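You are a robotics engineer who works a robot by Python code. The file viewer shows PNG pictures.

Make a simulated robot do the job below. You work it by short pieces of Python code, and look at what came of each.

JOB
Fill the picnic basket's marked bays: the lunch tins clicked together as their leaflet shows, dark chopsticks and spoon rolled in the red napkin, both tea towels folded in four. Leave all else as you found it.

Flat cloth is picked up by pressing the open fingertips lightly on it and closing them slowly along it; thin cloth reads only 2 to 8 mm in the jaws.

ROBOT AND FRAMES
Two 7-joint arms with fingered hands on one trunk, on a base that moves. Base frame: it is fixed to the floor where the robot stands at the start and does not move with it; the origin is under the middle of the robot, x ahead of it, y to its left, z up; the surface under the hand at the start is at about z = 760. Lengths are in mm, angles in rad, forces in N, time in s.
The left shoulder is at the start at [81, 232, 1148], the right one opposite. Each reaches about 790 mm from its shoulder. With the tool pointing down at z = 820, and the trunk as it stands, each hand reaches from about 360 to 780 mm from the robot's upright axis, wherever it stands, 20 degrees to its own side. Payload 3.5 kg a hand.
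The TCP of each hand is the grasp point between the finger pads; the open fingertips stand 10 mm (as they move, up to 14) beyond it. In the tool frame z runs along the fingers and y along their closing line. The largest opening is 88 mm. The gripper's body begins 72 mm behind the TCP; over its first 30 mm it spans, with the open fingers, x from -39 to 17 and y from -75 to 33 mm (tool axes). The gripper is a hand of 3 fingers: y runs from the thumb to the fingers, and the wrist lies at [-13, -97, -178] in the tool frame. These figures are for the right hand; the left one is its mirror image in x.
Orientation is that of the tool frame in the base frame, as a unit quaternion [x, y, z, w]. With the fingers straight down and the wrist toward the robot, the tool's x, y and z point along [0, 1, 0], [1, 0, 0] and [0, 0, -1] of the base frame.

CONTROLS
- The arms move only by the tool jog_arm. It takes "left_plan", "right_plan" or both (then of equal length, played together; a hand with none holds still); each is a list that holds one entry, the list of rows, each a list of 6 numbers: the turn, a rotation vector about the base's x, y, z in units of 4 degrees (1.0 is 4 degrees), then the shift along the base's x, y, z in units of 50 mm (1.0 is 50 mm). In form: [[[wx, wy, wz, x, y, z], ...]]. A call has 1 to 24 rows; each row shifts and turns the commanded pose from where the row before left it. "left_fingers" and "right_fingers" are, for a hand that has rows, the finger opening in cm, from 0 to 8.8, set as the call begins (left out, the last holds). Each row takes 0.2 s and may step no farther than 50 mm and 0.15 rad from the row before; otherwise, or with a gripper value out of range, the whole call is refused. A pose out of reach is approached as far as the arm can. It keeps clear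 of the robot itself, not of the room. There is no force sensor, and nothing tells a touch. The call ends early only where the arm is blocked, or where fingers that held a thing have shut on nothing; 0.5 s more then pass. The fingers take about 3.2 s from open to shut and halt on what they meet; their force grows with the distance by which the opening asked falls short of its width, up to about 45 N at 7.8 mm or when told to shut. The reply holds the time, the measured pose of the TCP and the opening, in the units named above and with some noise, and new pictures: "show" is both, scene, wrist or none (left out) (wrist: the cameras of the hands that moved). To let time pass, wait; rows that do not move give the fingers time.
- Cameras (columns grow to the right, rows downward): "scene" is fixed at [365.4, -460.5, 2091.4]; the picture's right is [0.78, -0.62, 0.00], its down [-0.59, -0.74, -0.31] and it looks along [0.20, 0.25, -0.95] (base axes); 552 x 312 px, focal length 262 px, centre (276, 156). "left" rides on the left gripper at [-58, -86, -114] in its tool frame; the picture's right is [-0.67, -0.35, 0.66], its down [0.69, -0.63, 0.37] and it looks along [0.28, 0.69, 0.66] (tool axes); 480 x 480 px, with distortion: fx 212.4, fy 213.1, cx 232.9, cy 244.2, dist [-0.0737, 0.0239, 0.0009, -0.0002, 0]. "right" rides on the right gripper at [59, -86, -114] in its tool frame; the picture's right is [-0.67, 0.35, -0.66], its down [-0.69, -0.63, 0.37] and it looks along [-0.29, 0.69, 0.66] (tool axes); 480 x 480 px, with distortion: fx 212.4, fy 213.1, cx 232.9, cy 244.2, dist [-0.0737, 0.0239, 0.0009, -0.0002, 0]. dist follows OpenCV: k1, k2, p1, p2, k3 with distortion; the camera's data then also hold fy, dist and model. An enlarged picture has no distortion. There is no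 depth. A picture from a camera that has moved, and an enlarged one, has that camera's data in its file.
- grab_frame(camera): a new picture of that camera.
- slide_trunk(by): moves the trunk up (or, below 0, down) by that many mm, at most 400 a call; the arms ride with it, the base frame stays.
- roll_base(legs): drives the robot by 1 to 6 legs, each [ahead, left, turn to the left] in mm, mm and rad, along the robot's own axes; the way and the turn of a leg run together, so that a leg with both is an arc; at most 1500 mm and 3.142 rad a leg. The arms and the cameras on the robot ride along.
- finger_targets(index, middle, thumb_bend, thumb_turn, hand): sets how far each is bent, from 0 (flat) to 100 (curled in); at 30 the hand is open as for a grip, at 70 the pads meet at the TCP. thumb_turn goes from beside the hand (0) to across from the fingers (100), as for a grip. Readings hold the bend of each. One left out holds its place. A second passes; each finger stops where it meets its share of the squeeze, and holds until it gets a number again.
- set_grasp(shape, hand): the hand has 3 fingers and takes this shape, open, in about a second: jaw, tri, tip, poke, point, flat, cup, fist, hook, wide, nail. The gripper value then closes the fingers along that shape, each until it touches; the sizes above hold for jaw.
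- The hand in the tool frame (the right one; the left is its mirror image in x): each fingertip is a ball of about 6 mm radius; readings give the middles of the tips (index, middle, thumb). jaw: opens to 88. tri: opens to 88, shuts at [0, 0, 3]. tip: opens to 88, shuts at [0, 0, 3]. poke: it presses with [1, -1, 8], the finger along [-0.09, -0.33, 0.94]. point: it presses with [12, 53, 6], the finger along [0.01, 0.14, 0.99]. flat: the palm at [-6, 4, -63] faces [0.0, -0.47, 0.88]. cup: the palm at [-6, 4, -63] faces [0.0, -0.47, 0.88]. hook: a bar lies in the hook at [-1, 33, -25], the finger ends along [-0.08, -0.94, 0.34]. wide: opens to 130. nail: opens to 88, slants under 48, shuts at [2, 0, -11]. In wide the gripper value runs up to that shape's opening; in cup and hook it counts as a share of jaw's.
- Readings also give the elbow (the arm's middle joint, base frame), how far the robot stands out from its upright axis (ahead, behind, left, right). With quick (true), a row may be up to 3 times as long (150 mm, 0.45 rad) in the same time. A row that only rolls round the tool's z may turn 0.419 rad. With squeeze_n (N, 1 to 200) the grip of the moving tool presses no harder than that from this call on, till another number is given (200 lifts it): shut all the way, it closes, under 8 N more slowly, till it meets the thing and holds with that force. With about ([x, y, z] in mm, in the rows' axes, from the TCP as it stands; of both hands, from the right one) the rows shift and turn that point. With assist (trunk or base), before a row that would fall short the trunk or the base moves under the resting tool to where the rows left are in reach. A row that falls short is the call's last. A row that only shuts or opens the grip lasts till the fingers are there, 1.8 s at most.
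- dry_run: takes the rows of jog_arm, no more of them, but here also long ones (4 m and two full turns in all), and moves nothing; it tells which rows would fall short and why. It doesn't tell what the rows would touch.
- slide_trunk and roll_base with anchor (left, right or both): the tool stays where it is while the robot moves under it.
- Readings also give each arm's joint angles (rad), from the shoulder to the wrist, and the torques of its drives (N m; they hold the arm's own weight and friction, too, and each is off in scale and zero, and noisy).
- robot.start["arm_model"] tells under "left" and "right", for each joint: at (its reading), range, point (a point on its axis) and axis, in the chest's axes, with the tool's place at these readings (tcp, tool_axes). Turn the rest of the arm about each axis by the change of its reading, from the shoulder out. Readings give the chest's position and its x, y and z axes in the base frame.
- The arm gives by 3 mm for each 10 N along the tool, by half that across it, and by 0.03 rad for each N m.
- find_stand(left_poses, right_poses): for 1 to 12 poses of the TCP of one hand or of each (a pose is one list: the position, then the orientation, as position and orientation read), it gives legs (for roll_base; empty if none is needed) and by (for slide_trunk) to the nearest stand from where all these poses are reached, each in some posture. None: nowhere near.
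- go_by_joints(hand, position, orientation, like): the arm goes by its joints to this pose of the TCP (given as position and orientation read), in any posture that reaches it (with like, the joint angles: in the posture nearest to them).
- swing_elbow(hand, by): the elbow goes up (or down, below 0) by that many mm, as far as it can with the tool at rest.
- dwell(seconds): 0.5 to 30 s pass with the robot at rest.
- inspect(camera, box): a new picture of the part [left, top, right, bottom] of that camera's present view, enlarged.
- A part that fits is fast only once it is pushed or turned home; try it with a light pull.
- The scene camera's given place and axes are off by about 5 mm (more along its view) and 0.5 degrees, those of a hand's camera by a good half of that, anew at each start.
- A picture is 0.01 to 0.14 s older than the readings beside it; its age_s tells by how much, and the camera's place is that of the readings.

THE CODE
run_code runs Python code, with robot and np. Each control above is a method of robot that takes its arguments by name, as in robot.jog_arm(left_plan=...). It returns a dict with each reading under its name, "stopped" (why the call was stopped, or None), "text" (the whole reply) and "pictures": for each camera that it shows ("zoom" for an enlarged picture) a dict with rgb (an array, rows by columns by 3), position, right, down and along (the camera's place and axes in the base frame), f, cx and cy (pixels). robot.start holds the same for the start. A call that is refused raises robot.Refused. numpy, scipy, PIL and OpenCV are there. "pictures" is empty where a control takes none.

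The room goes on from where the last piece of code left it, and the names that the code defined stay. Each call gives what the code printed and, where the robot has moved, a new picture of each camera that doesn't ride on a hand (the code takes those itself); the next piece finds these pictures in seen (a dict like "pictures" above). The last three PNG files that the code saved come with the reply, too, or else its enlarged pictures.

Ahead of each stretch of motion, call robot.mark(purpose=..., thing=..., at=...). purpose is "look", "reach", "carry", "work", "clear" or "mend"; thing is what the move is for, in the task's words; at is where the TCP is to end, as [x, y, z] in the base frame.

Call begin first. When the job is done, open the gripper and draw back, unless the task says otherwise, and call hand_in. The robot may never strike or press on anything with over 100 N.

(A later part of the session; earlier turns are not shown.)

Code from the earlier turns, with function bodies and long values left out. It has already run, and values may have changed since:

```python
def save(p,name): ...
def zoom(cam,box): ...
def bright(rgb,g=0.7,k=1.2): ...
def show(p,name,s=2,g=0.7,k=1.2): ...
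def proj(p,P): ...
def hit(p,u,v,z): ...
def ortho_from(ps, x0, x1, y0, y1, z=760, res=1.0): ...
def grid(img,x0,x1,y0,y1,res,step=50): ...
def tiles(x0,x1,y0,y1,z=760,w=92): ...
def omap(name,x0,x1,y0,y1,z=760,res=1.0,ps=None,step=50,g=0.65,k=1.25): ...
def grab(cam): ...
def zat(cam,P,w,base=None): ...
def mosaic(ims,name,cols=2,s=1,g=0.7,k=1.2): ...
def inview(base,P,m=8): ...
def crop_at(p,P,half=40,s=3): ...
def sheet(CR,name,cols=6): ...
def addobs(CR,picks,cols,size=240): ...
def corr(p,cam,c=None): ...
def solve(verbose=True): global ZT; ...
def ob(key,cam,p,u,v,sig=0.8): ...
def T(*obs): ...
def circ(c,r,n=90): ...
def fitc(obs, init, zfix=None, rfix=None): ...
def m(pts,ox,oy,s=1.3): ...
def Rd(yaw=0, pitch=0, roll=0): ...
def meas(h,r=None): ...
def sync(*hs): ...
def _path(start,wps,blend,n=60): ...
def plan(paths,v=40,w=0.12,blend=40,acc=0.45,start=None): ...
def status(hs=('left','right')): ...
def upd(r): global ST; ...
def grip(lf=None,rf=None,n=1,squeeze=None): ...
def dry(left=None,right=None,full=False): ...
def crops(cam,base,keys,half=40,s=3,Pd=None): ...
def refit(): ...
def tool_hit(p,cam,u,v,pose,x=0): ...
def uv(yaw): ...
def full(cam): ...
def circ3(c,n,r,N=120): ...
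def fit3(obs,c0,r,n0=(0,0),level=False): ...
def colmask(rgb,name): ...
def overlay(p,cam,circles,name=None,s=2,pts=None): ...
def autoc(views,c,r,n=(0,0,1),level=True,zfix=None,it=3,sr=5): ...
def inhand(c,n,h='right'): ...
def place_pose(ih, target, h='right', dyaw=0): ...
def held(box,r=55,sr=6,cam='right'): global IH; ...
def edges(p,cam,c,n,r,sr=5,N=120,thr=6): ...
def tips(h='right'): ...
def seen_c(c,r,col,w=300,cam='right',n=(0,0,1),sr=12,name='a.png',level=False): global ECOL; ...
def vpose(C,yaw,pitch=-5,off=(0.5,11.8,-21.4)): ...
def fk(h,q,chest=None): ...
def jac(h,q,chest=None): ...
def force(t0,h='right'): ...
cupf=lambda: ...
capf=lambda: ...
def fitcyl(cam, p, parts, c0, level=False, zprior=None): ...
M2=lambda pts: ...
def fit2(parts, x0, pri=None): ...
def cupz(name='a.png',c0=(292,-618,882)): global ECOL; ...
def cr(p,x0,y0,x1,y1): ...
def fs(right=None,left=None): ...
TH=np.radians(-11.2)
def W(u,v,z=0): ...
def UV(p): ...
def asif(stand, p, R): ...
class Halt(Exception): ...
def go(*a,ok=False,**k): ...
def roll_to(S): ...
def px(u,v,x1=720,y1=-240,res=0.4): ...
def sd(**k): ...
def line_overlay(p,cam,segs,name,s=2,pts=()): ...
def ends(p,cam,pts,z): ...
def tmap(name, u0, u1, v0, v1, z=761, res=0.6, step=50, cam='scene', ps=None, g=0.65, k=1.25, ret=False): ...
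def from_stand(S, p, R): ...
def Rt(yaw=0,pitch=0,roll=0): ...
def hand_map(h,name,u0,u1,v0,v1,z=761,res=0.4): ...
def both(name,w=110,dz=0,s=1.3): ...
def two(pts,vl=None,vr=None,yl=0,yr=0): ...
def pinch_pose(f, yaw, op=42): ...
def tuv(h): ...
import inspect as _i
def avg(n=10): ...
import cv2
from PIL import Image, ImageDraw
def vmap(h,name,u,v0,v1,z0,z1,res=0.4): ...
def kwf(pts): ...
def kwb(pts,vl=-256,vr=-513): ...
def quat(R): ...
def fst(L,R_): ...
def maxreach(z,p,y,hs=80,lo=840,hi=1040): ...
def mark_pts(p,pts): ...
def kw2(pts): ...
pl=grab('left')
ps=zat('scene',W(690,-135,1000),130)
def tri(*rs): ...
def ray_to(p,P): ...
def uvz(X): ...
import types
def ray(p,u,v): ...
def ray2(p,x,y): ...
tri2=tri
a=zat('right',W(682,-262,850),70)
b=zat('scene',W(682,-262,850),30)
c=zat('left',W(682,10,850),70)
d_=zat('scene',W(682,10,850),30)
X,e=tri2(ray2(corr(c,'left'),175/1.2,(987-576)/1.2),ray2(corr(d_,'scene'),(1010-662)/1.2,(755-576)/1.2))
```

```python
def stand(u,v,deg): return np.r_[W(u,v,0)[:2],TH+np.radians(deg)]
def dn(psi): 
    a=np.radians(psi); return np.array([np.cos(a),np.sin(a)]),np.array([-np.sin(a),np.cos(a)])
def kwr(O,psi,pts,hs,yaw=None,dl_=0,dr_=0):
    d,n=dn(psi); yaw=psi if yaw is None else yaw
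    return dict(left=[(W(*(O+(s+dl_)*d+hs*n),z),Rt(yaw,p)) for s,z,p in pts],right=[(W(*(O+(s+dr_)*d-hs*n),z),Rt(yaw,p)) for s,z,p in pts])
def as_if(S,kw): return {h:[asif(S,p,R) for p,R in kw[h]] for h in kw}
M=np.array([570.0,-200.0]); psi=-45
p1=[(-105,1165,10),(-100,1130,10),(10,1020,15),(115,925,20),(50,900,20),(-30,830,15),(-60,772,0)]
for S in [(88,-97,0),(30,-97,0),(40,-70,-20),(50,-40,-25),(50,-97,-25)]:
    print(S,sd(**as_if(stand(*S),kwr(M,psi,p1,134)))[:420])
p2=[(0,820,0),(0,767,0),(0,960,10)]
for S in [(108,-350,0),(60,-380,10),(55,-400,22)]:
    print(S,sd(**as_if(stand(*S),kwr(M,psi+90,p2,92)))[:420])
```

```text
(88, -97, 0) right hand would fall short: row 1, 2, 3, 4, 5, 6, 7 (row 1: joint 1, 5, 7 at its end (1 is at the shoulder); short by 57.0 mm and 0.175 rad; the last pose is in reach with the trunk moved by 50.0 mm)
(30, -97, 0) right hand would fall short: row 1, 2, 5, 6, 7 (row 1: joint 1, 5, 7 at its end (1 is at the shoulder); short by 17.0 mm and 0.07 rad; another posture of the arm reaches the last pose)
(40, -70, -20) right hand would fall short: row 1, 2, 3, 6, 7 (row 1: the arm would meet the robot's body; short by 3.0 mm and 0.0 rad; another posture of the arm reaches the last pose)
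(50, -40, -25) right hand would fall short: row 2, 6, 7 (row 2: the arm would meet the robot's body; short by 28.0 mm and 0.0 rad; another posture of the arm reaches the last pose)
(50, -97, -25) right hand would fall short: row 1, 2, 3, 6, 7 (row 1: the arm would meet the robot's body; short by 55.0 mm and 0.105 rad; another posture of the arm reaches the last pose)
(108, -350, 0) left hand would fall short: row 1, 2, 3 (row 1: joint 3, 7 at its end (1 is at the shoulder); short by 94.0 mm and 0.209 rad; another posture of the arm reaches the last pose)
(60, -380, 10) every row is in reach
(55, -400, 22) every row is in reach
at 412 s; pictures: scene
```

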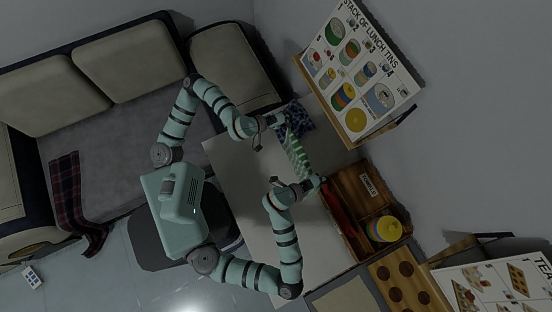

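```python
p1=[(-100,1160,0),(-95,1130,5),(10,1020,15),(115,925,25),(50,900,20),(-30,830,8),(-60,772,0)]
for psi,M,yaw in [(-35,(580,-180),-30),(-40,(580,-185),-32),(-45,(580,-185),-35)]:
    M=np.array(M,float)
    for S in [(20,-70,-12),(10,-60,-20),(30,-40,-20),(0,-97,-12)]:
        print(psi,S,sd(**as_if(stand(*S),kwr(M,psi,p1,134,yaw)))[:200])
    for S in [(60,-380,10),(50,-400,22),(50,-420,30)]:
        print('   p2',S,sd(**as_if(stand(*S),kwr(M,psi+90,p2,92)))[:200])
```

```text
-35 (20, -70, -12) every row is in reach
-35 (10, -60, -20) every row is in reach
-35 (30, -40, -20) every row is in reach
-35 (0, -97, -12) every row is in reach
   p2 (60, -380, 10) left hand would fall short: row 3 (row 3: the arm would meet the robot's body; short by 113.0 mm and 0.105 rad; another posture of the arm reaches the last pose)
   p2 (50, -400, 22) every row is in reach
   p2 (50, -420, 30) every row is in reach
-40 (20, -70, -12) every row is in reach
-40 (10, -60, -20) every row is in reach
-40 (30, -40, -20) every row is in reach
-40 (0, -97, -12) every row is in reach
   p2 (60, -380, 10) left hand would fall short: row 3 (row 3: the arm would meet the robot's body; short by 89.0 mm and 0.07 rad; another posture of the arm reaches the last pose)
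   p2 (50, -400, 22) every row is in reach
   p2 (50, -420, 30) every row is in reach
-45 (20, -70, -12) right hand would fall short: row 6, 7 (row 6: joint 7 at its end (1 is at the shoulder); short by 31.0 mm and 0.052 rad; another posture of the arm reaches the last pose)
-45 (10, -60, -20) every row is in reach
-45 (30, -40, -20) every row is in reach
-45 (0, -97, -12) every row is in reach
   p2 (60, -380, 10) every row is in reach
   p2 (50, -400, 22) every row is in reach
   p2 (50, -420, 30) every row is in reach
at 412 s; pictures: scene
```

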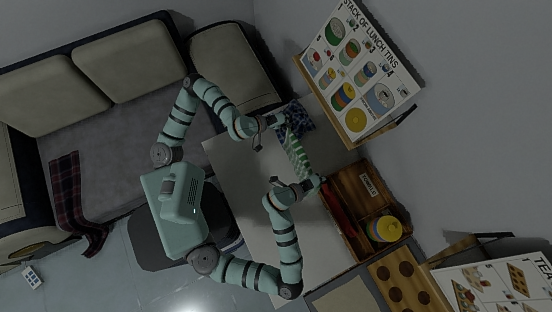

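```python
psi=-40; M=np.array([575.0,-190.0]); SA=stand(10,-70,-20)
print(sd(**as_if(SA,kwr(M,psi,p1,134,-39))))
robot.mark(purpose='carry',thing='green tea towel to the free table, for the first fold',at=W(420,-230,1165).tolist())
r=roll_to(SA)
d,n=dn(psi)
kw=kwr(M,psi,[(-112,1168,0)],131,-39)
print(sd(**kw))
go(**kw,v=18,ok=True)
robot.dwell(seconds=1.0)
print(tuv('left'),tuv('right'))
q=grab('left'); r_=grab('right'); mosaic([q,r_],'z2.png',cols=2,s=1.4,g=0.6,k=1.3)
```

```text
every row is in reach
base [0.6, -69.1, -0.548] [ 14.  -67.7] wanted [ -3.787 -70.609  -0.545]
left t 414.3 pos [ 545.9 -302.4 1169.6] err [0. 0. 0.] rot [0. 0. 0.] w 0.0 q [ 2.24  1.09 -1.26  1.9   1.55 -1.76  1.9 ] elb [477.0, 72.0, 1218.0]
right t 414.3 pos [ 417.  -513.8 1169.1] err [0. 0. 0.] rot [0. 0. 0.] w 0.3 q [ 1.86  1.17 -0.8   1.97  1.53 -1.9   1.72] elb [67.0, -602.0, 1147.1]
every row is in reach
rows 14
left t 417.9 pos [ 560.  -127.8 1167.9] err [ 0.9  0.9 -0.1] rot [-0.1  0.2 -0.2] w 0.0 q [ 2.16  1.51 -1.11  1.76  2.37 -1.83  1.09] elb [456.0, 196.0, 1198.0]
right t 417.9 pos [ 356.6 -290.5 1168.2] err [1.7 2.4 0.2] rot [0.  0.3 0.1] w 0.1 q [ 2.64  0.78 -1.38  1.73  2.65 -2.3   2.63] elb [116.0, -454.0, 1305.0]
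[(573.6, -24.1, 1164.1), (581.0, -9.5, 1163.8), (569.4, -13.6, 1163.5)] [(410.8, -214.7, 1165.6), (402.8, -224.8, 1166.4), (399.9, -212.1, 1166.3)]
at 419 s; pictures: scene, z2.png
```

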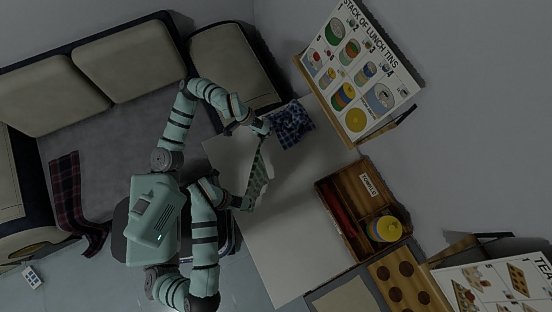

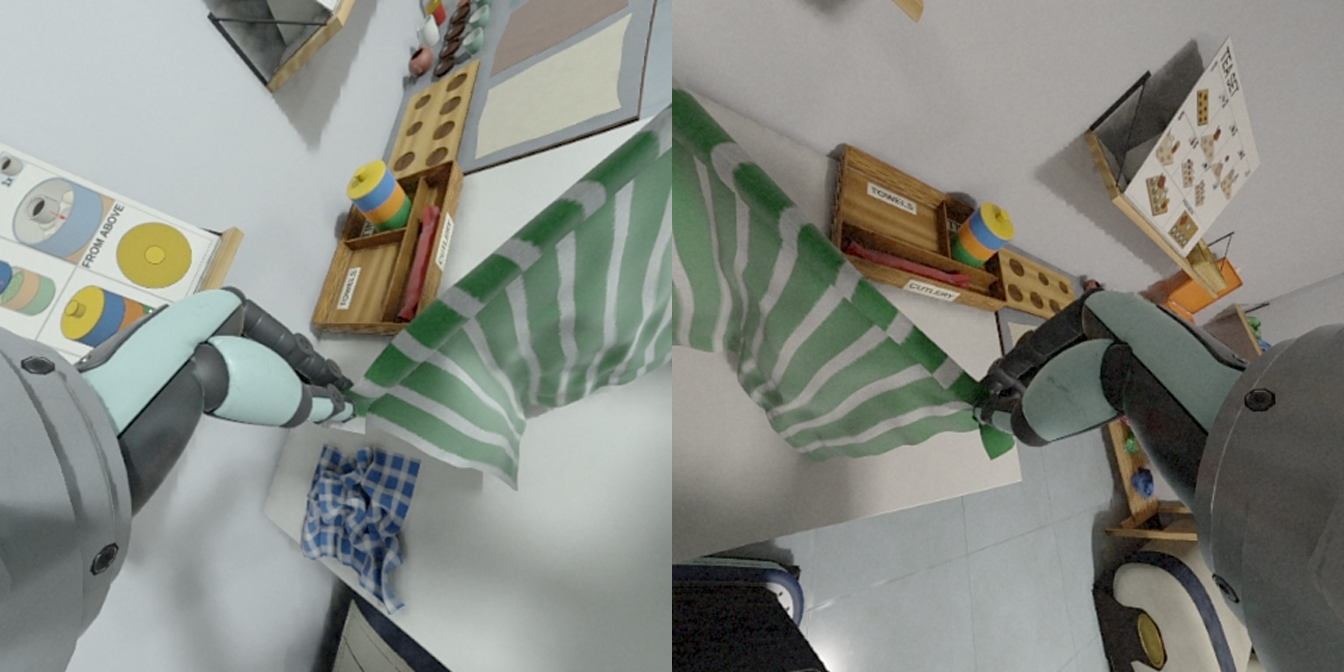

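```python
show(zat('scene',W(490,-118,950),90),'z.png',s=2,g=0.6,k=1.3)
a=zat('left',W(500,-100,860),260); b=zat('right',W(480,-130,860),260); mosaic([a,b],'z2.png',cols=2,s=1.4,g=0.6,k=1.3)
```

```text
at 421 s; pictures: z.png, z2.png
```

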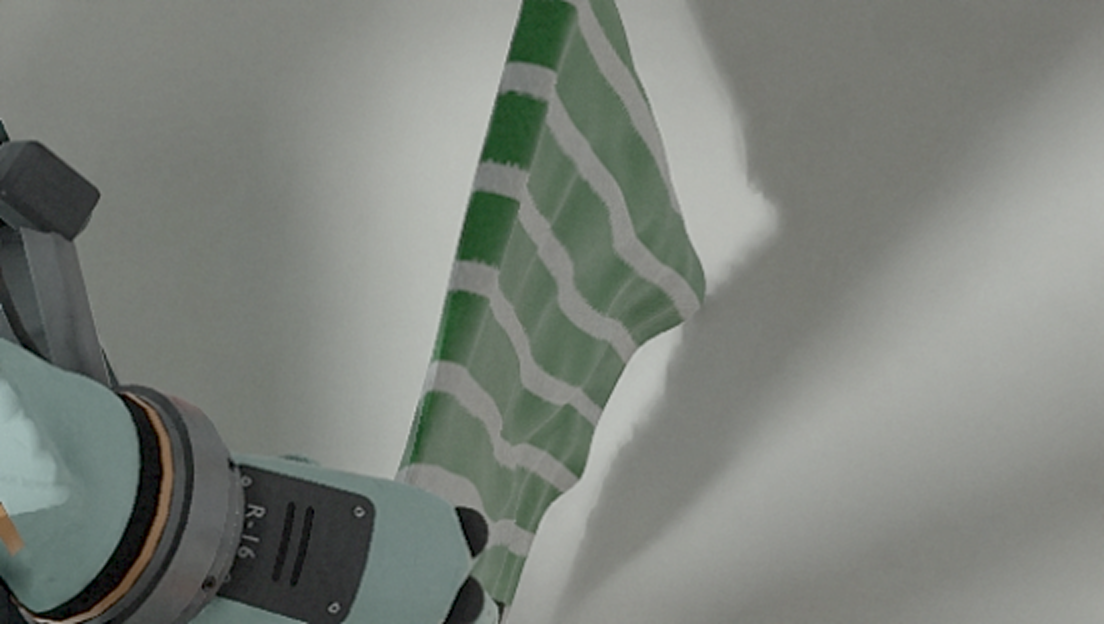

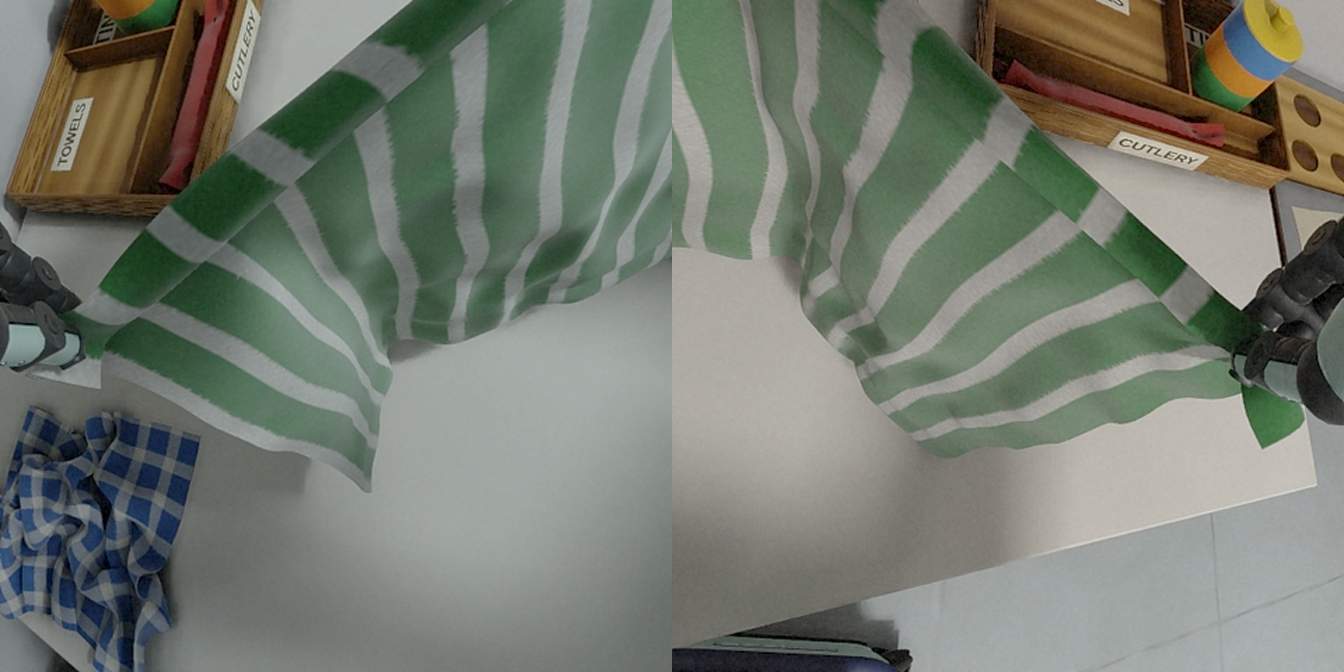

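```python
robot.mark(purpose='work',thing='green tea towel: first fold',at=W(450,-260,772).tolist())
kw=kwr(M,psi,[(-112,1194,0)],132,-39)
print(sd(**kw))
go(**kw,v=10,ok=True)
import time; time.sleep(1.5)
ps=zat('scene',W(490,-118,950),110); show(ps,'z.png',s=2,g=0.6,k=1.3)
a=zat('left',W(500,-100,860),260); b=zat('right',W(480,-130,860),260); mosaic([a,b],'z2.png',cols=2,s=1.4,g=0.6,k=1.3)
```

```text
every row is in reach
rows 3
left t 421.6 pos [ 560.4 -126.7 1192.9] err [ 0.6  1.4 -1.1] rot [ 0.   0.3 -0.2] w 0.0 q [ 2.22  1.47 -1.12  1.68  2.43 -1.92  1.1 ] elb [455.0, 186.9, 1208.0]
right t 421.6 pos [ 356.5 -290.8 1193.3] err [ 2.4  2.7 -0.7] rot [0.1 0.3 0.1] w 0.1 q [ 2.69  0.78 -1.39  1.65  2.7  -2.34  2.58] elb [108.0, -446.0, 1314.1]
at 422 s; pictures: scene, z.png, z2.png
```

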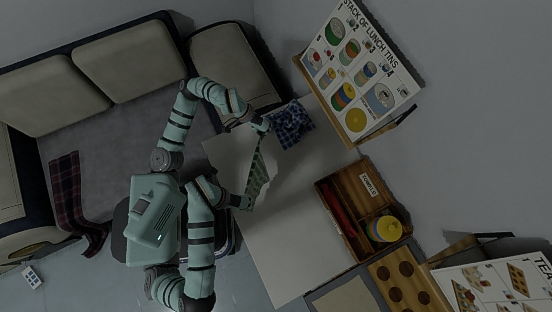

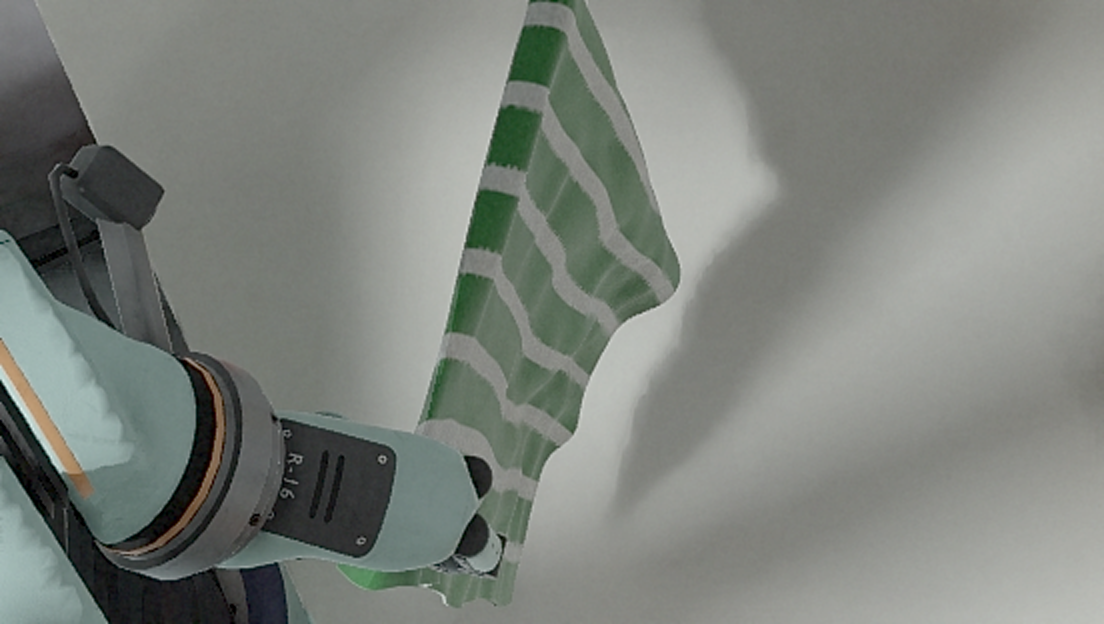

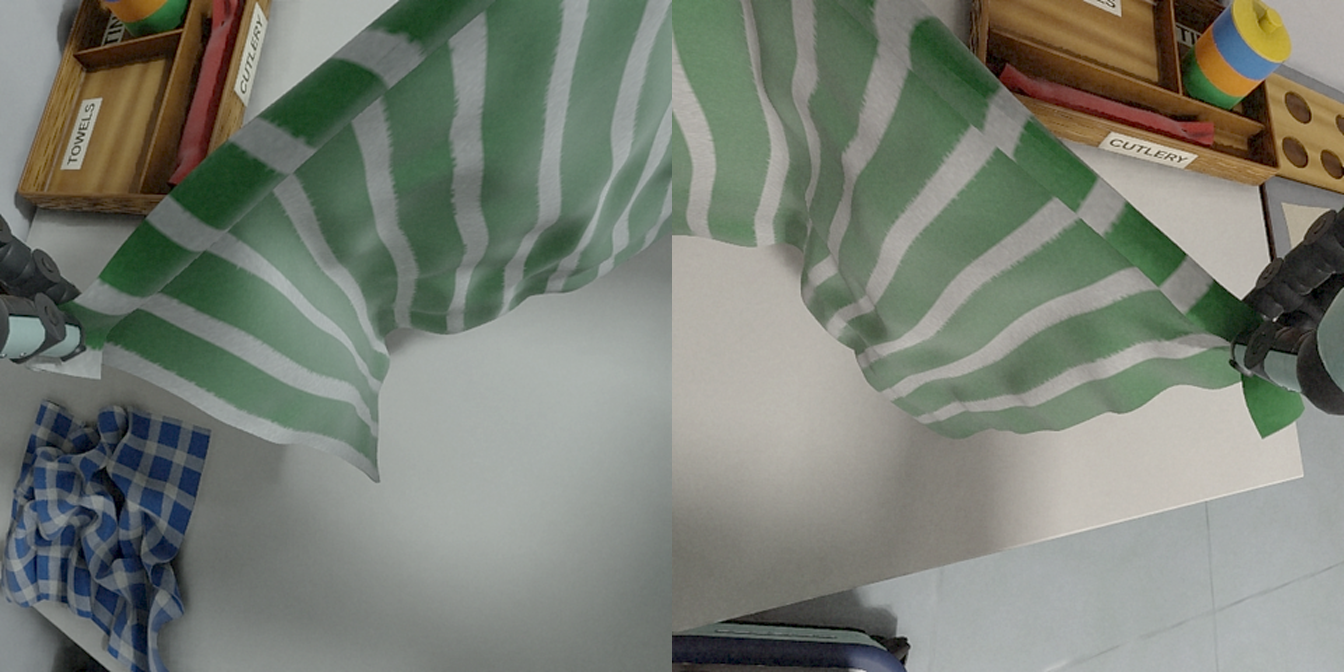

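```python
pts=[(-104,1164,3),(-75,1135,6),(20,1040,15),(138,925,28)]
kw=kwr(M,psi,pts,132,-39)
print(sd(**kw))
go(**kw,v=16,ok=True)
def rmap(name,O,psi,s0,s1,n0,n1,z=762,res=0.5,cam='scene',g=0.6,k=1.3,step=50,box=None,ret=False):
    d,n=dn(psi)
    cs=np.array([W(*(O+s*d+t*n),z) for s in (s0,s1) for t in (n0,n1)])
    p0=grab(cam)
    if cam=='scene':
        uv=np.array(proj(corr(p0,cam),cs)); x0,y0=uv.min(0)-2; x1,y1=uv.max(0)+2
        H,Wd=p0['rgb'].shape[:2]
        p=corr(zoom(cam,[int(max(0,x0)),int(max(0,y0)),int(min(Wd,x1+1)),int(min(H,y1+1))]),cam)
    else: p=corr(p0,cam)
    ts=np.arange(n1,n0,-res); ss=np.arange(s1,s0,-res); Tt,Ss=np.meshgrid(ts,ss)
    o=W(*O,z); ed=W(*(O+d),z)-o; en=W(*(O+n),z)-o
    P=o+Ss[...,None]*ed+Tt[...,None]*en
    uv=np.array(proj(p,P.reshape(-1,3))).reshape(Tt.shape+(2,)).astype(np.float32)
    im=cv2.remap(p['rgb'],uv[...,0],uv[...,1],cv2.INTER_CUBIC)
    im=np.clip(255*(im/255.)**g*k,0,255).astype(np.uint8)
    I=Image.fromarray(im); D=ImageDraw.Draw(I,'RGBA')
    for s in range(int(np.ceil(s0/step)*step),int(s1)+1,step):
        y=(s1-s)/res; D.line([(0,y),(I.width,y)],fill=(0,220,220,110)); D.text((2,y),str(s),fill=(255,0,0),font_size=14)
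    for t in range(int(np.ceil(n0/step)*step),int(n1)+1,step):
        x=(n1-t)/res; D.line([(x,0),(x,I.height)],fill=(220,0,220,110)); D.text((x+2,2),str(t),fill=(255,0,0),font_size=14)
    if ret: return I
    I.save(name)
rmap('m0.png',M,psi,-180,200,-220,220)
q=grab('left'); r_=grab('right'); mosaic([q,r_],'z2.png',cols=2,s=1.4,g=0.6,k=1.3)
```

```text
every row is in reach
rows 24
left t 427.2 pos [ 716.8 -323.2  924.8] err [ 0.3 -0.3 -0.2] rot [ 0.2  0.2 -0.1] w 0.0 q [ 1.51  1.02 -1.11  1.48  0.96 -0.74  1.03] elb [518.0, 88.0, 1039.0]
right t 427.2 pos [ 512.5 -486.6  924.7] err [ 1.8  1.7 -0.3] rot [ 0.1  0.2 -0.1] w 0.1 q [ 1.83  0.76 -1.46  1.76  1.18 -1.96  2.43] elb [177.0, -549.0, 1089.0]
at 428 s; pictures: scene, m0.png, z2.png
```

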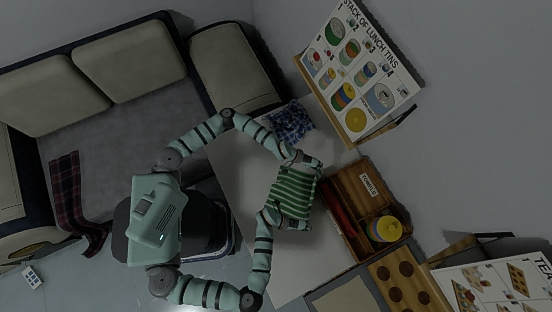

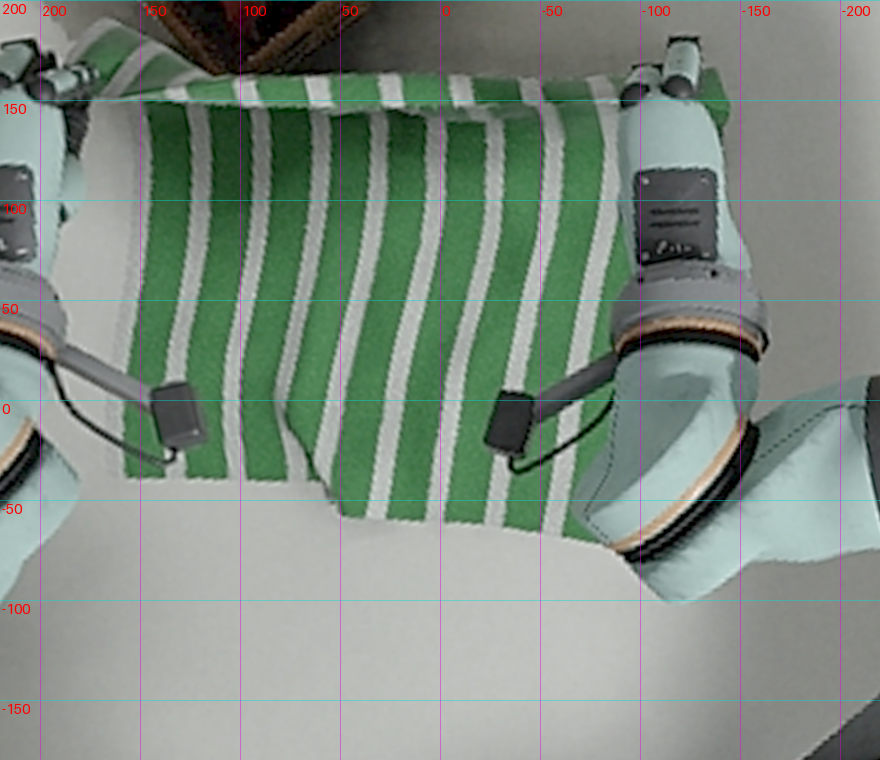

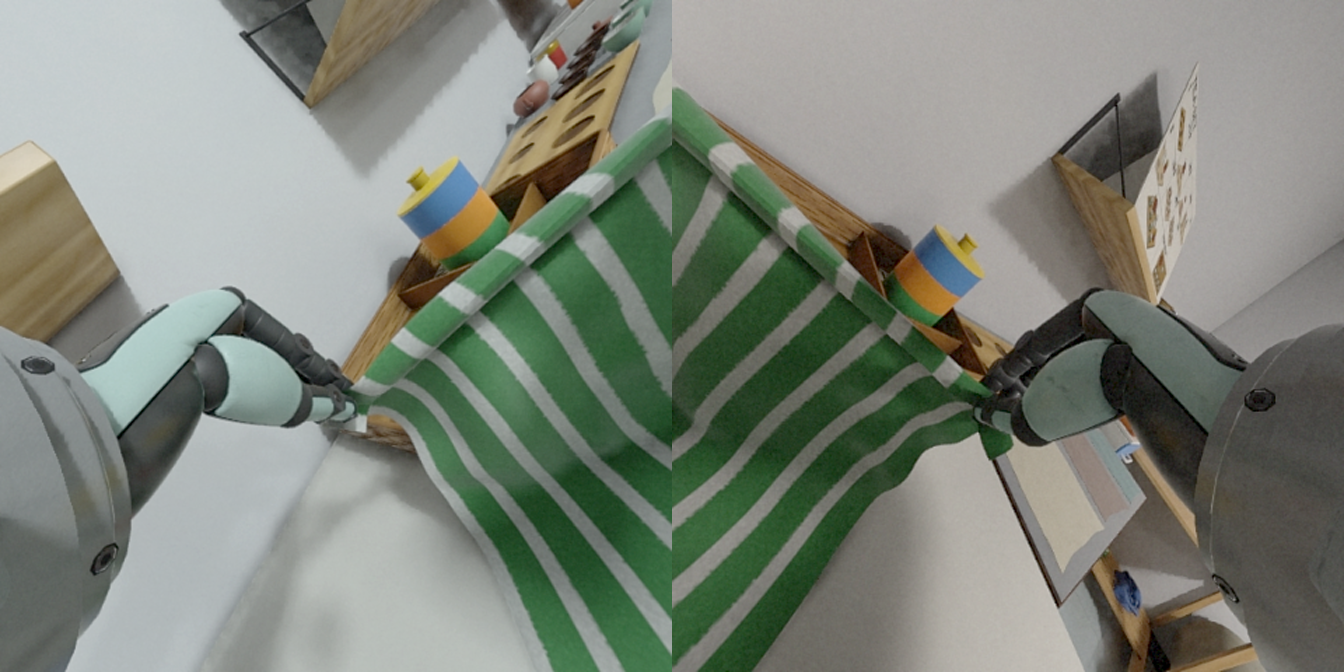

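```python
d,n=dn(psi); O2=M-60*d+25*n; psi2=-47
pts=[(150,913,18),(98,870,6),(66,820,-5)]
kw=kwr(O2,psi2,pts,132,-45,dl_=4,dr_=-4)
print(sd(**kwr(O2,psi2,pts+[(50,775,-10),(35,775,-10)],132,-45,dl_=4,dr_=-4)))
go(**kw,v=14,ok=True)
rmap('m0.png',O2,psi2,-80,260,-220,220)
a=rmap('',O2,psi2,-60,140,20,220,cam='left',res=0.33,ret=True,step=25); b=rmap('',O2,psi2,-60,140,-220,-20,cam='right',res=0.33,ret=True,step=25)
Image.fromarray(np.hstack([np.array(a),np.array(b)])).save('z2.png')
```

```text
every row is in reach
rows 15
left t 431.7 pos [ 658.  -225.1  819.9] err [-0.1  0.5 -0.1] rot [0.1 0.1 0.2] w 0.0 q [ 1.57  1.13 -1.36  1.54  1.65 -1.    0.69] elb [515.0, 114.0, 1062.0]
right t 431.7 pos [ 431.6 -356.2  820.4] err [2.1 1.7 0.4] rot [ 0.2  0.2 -0. ] w 0.1 q [ 1.74  0.61 -1.42  1.82  1.71 -2.06  2.72] elb [203.0, -523.0, 1053.0]
at 432 s; pictures: scene, m0.png, z2.png
```

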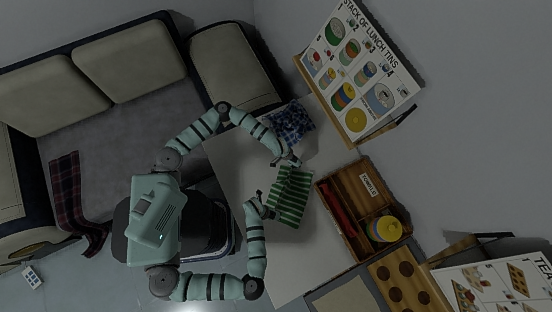

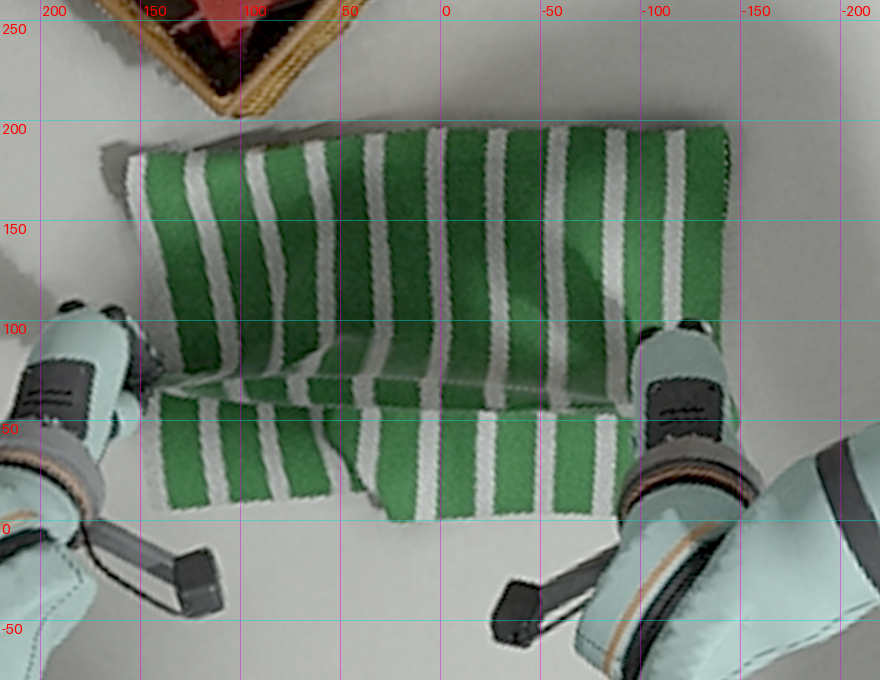

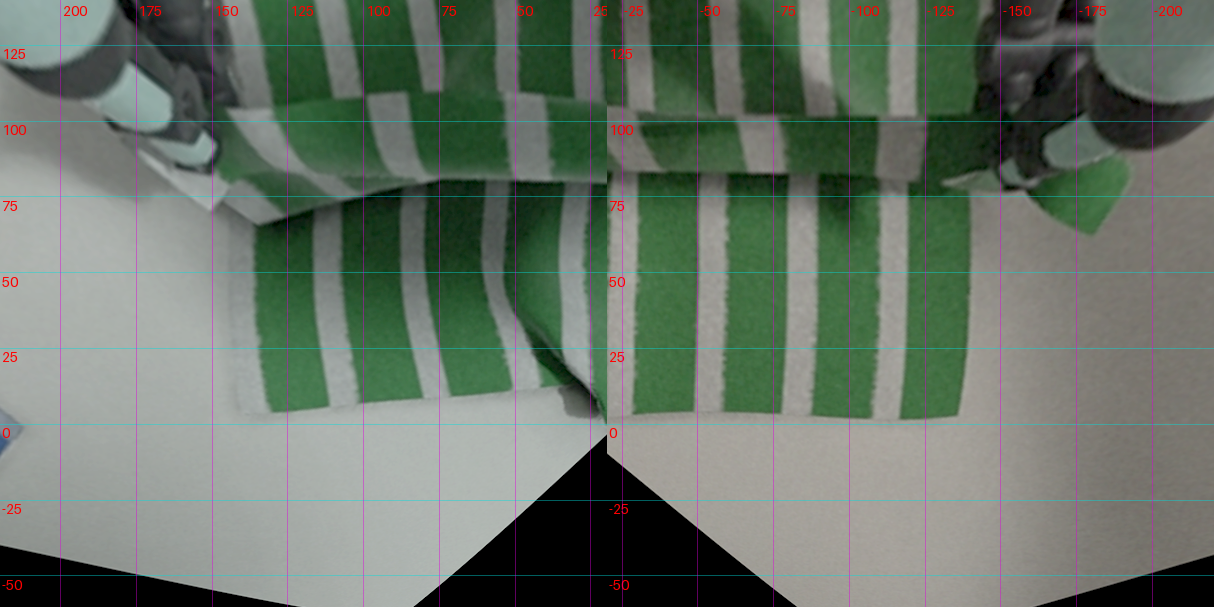

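```python
d2,n2=dn(psi2)
def kwf2(L,R_,nl=134,nr=-130,yaw=-45):
    return dict(left=[(W(*(O2+s*d2+nl*n2),z),Rt(yaw,p)) for s,z,p in L],right=[(W(*(O2+s*d2+nr*n2),z),Rt(yaw,p)) for s,z,p in R_])
L=[(115,880,8),(185,915,20),(212,900,22),(205,884,20),(160,868,12),(112,832,0),(80,802,-8)]
R_=[(110,885,8),(182,922,20),(212,912,22),(203,896,20),(155,876,12),(102,836,0),(66,802,-8)]
print(sd(**kwf2(L,R_)))
go(**kwf2(L,R_),v=14,ok=True)
rmap('m0.png',O2,psi2,-80,260,-220,220)
a=rmap('',O2,psi2,-60,140,20,220,cam='left',res=0.33,ret=True,step=25); b=rmap('',O2,psi2,-60,140,-220,-20,cam='right',res=0.33,ret=True,step=25)
Image.fromarray(np.hstack([np.array(a),np.array(b)])).save('z2.png')
```

```text
every row is in reach
rows 28
left t 438.1 pos [ 664.9 -232.4  802.1] err [-0.2  0.6  0.1] rot [-0.   0.2  0.1] w 0.0 q [ 1.55  1.05 -1.36  1.43  1.7  -1.04  0.63] elb [517.0, 94.0, 1050.0]
right t 438.1 pos [ 435.3 -358.6  802.5] err [2.  1.6 0.5] rot [-0.1  0.1 -0.1] w 0.0 q [ 1.69  0.6  -1.4   1.78  1.68 -2.01  2.65] elb [201.0, -524.0, 1037.0]
at 438 s; pictures: scene, m0.png, z2.png
```

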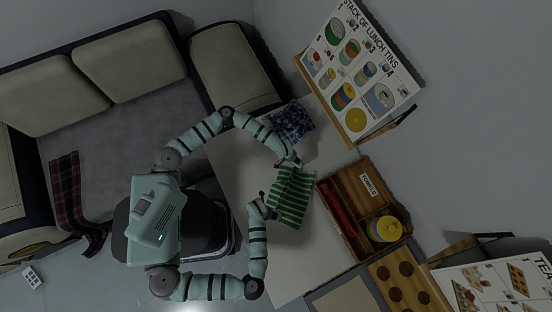

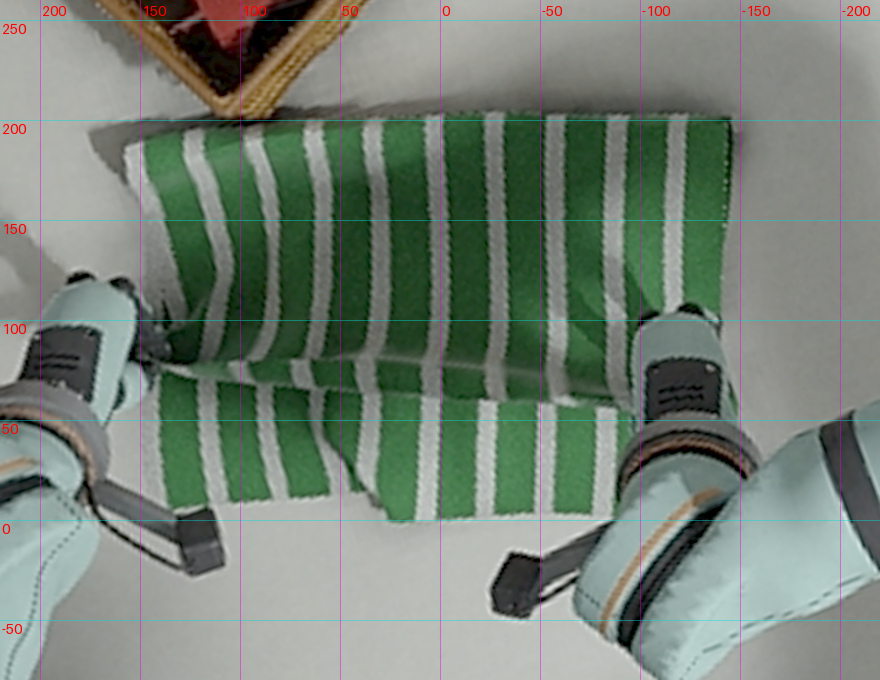

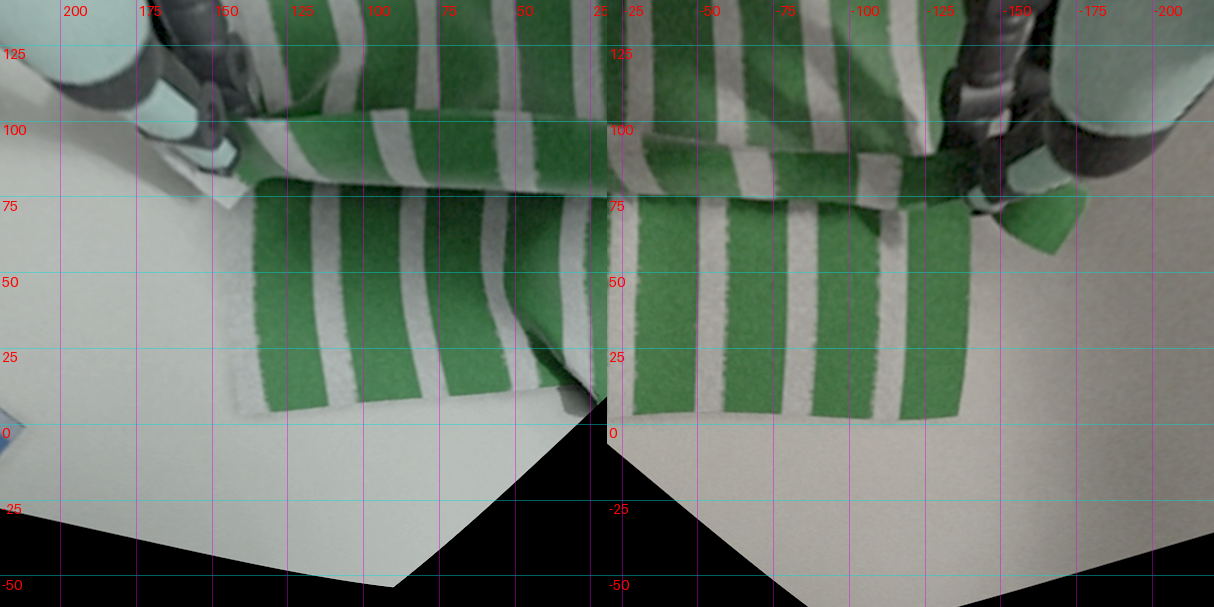

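```python
go(**kwf2([(50,794,-8),(47,786,-8),(53,776,-8)],[(38,794,-8),(35,786,-8),(41,776,-8)],nl=135,nr=-129),v=[9,5,5],ok=True)
a=rmap('',O2,psi2,-60,140,20,220,cam='left',res=0.33,ret=True,step=25); b=rmap('',O2,psi2,-60,140,-220,-20,cam='right',res=0.33,ret=True,step=25)
Image.fromarray(np.hstack([np.array(a),np.array(b)])).save('z2.png')
rmap('m0.png',O2,psi2,-80,260,-220,220)
both('b0.png',200,0)
```

```text
rows 8
left t 440.2 pos [ 651.6 -209.4  778.2] err [-0.1  0.1  2.2] rot [-0.   0.2  0.1] w 0.0 q [ 1.49  1.11 -1.36  1.52  1.62 -0.99  0.67] elb [514.0, 117.0, 1042.0]
right t 440.2 pos [ 422.4 -336.1  776.8] err [1.4 2.4 0.8] rot [-0.1 -0.  -0.1] w 0.0 q [ 1.66  0.55 -1.45  1.8   1.64 -2.    2.74] elb [207.0, -514.0, 1024.0]
at 440 s; pictures: scene, z2.png, m0.png, b0.png
```

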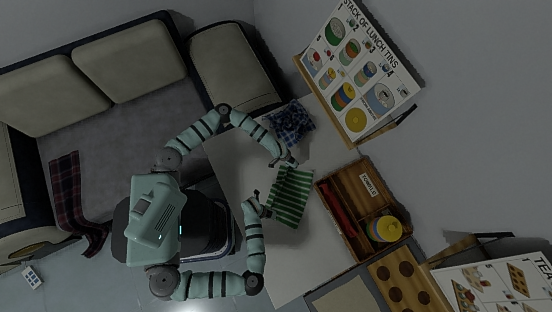

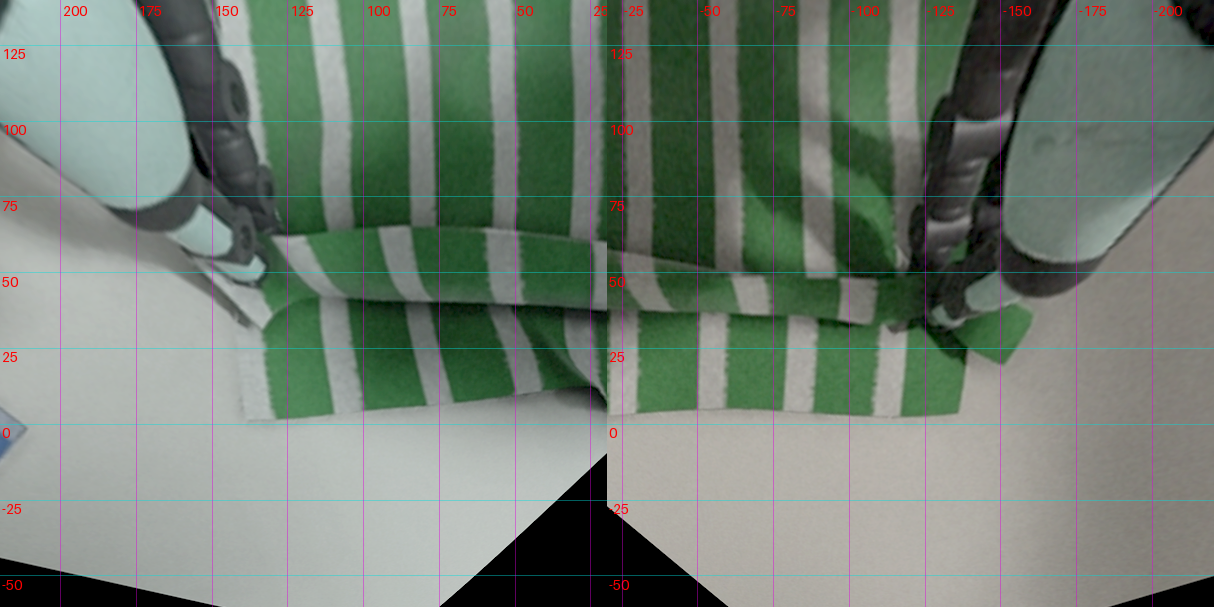

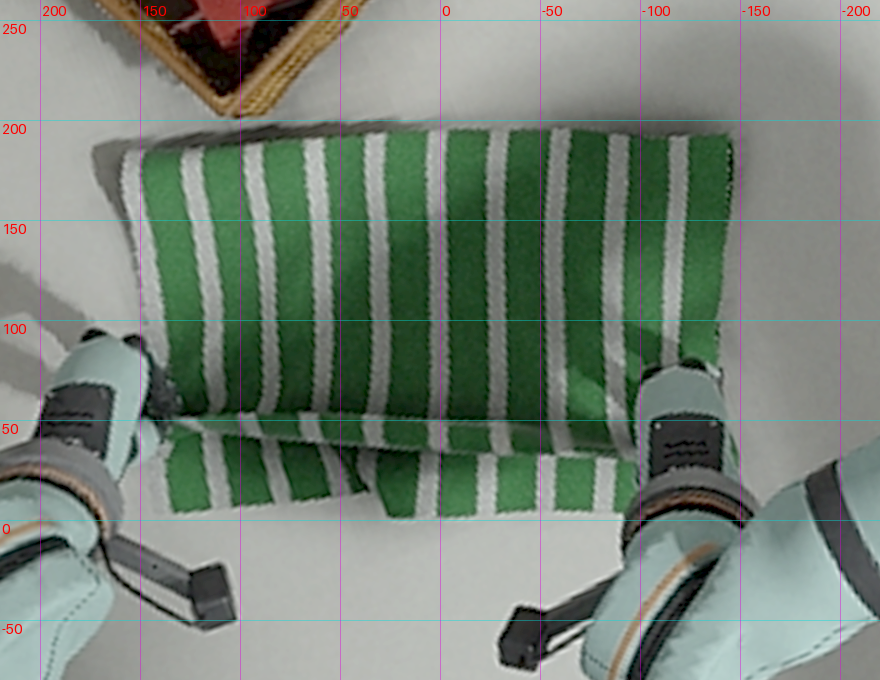

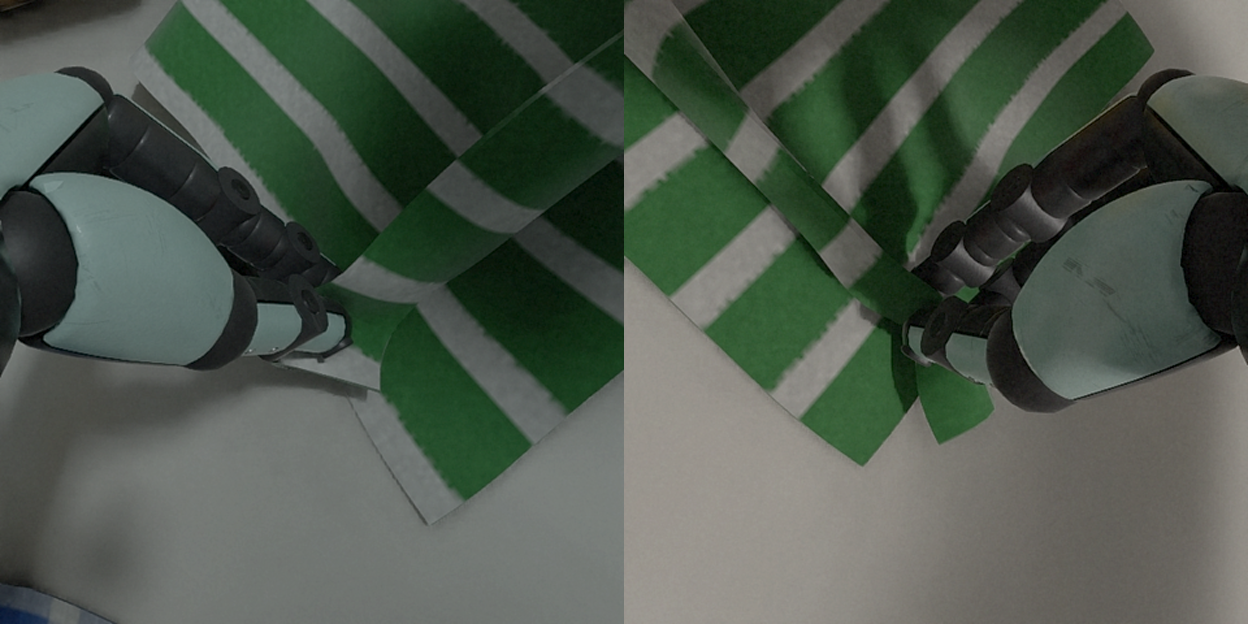

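```python
robot.mark(purpose='clear',thing='green tea towel: let go after the first fold',at=W(*(O2+31*d2-129*n2),778).tolist())
go(**kwf2([(41,777,-4)],[(29,777,-4)],nl=135,nr=-129),lf=46,rf=46,v=1.5,squeeze=20,ok=True)
a=rmap('',O2,psi2,-60,140,20,220,cam='left',res=0.33,ret=True,step=25); b=rmap('',O2,psi2,-60,140,-220,-20,cam='right',res=0.33,ret=True,step=25)
Image.fromarray(np.hstack([np.array(a),np.array(b)])).save('z2.png')
rmap('m0.png',O2,psi2,-80,260,-220,220)
both('b0.png',200,0)
```

```text
rows 9
left t 443.1 pos [ 646.6 -199.8  776.9] err [ 1.2 -0.5 -0.1] rot [0.1 0.1 0.1] w 45.9 q [ 1.46  1.18 -1.38  1.63  1.51 -0.89  0.72] elb [511.0, 137.0, 1045.0]
right t 443.1 pos [ 415.5 -328.1  776.5] err [ 0.8  0.2 -0.5] rot [-0.1  0.1  0.1] w 45.1 q [ 1.7   0.52 -1.5   1.85  1.63 -2.06  2.85] elb [214.0, -506.0, 1029.0]
at 443 s; pictures: scene, z2.png, m0.png, b0.png
```

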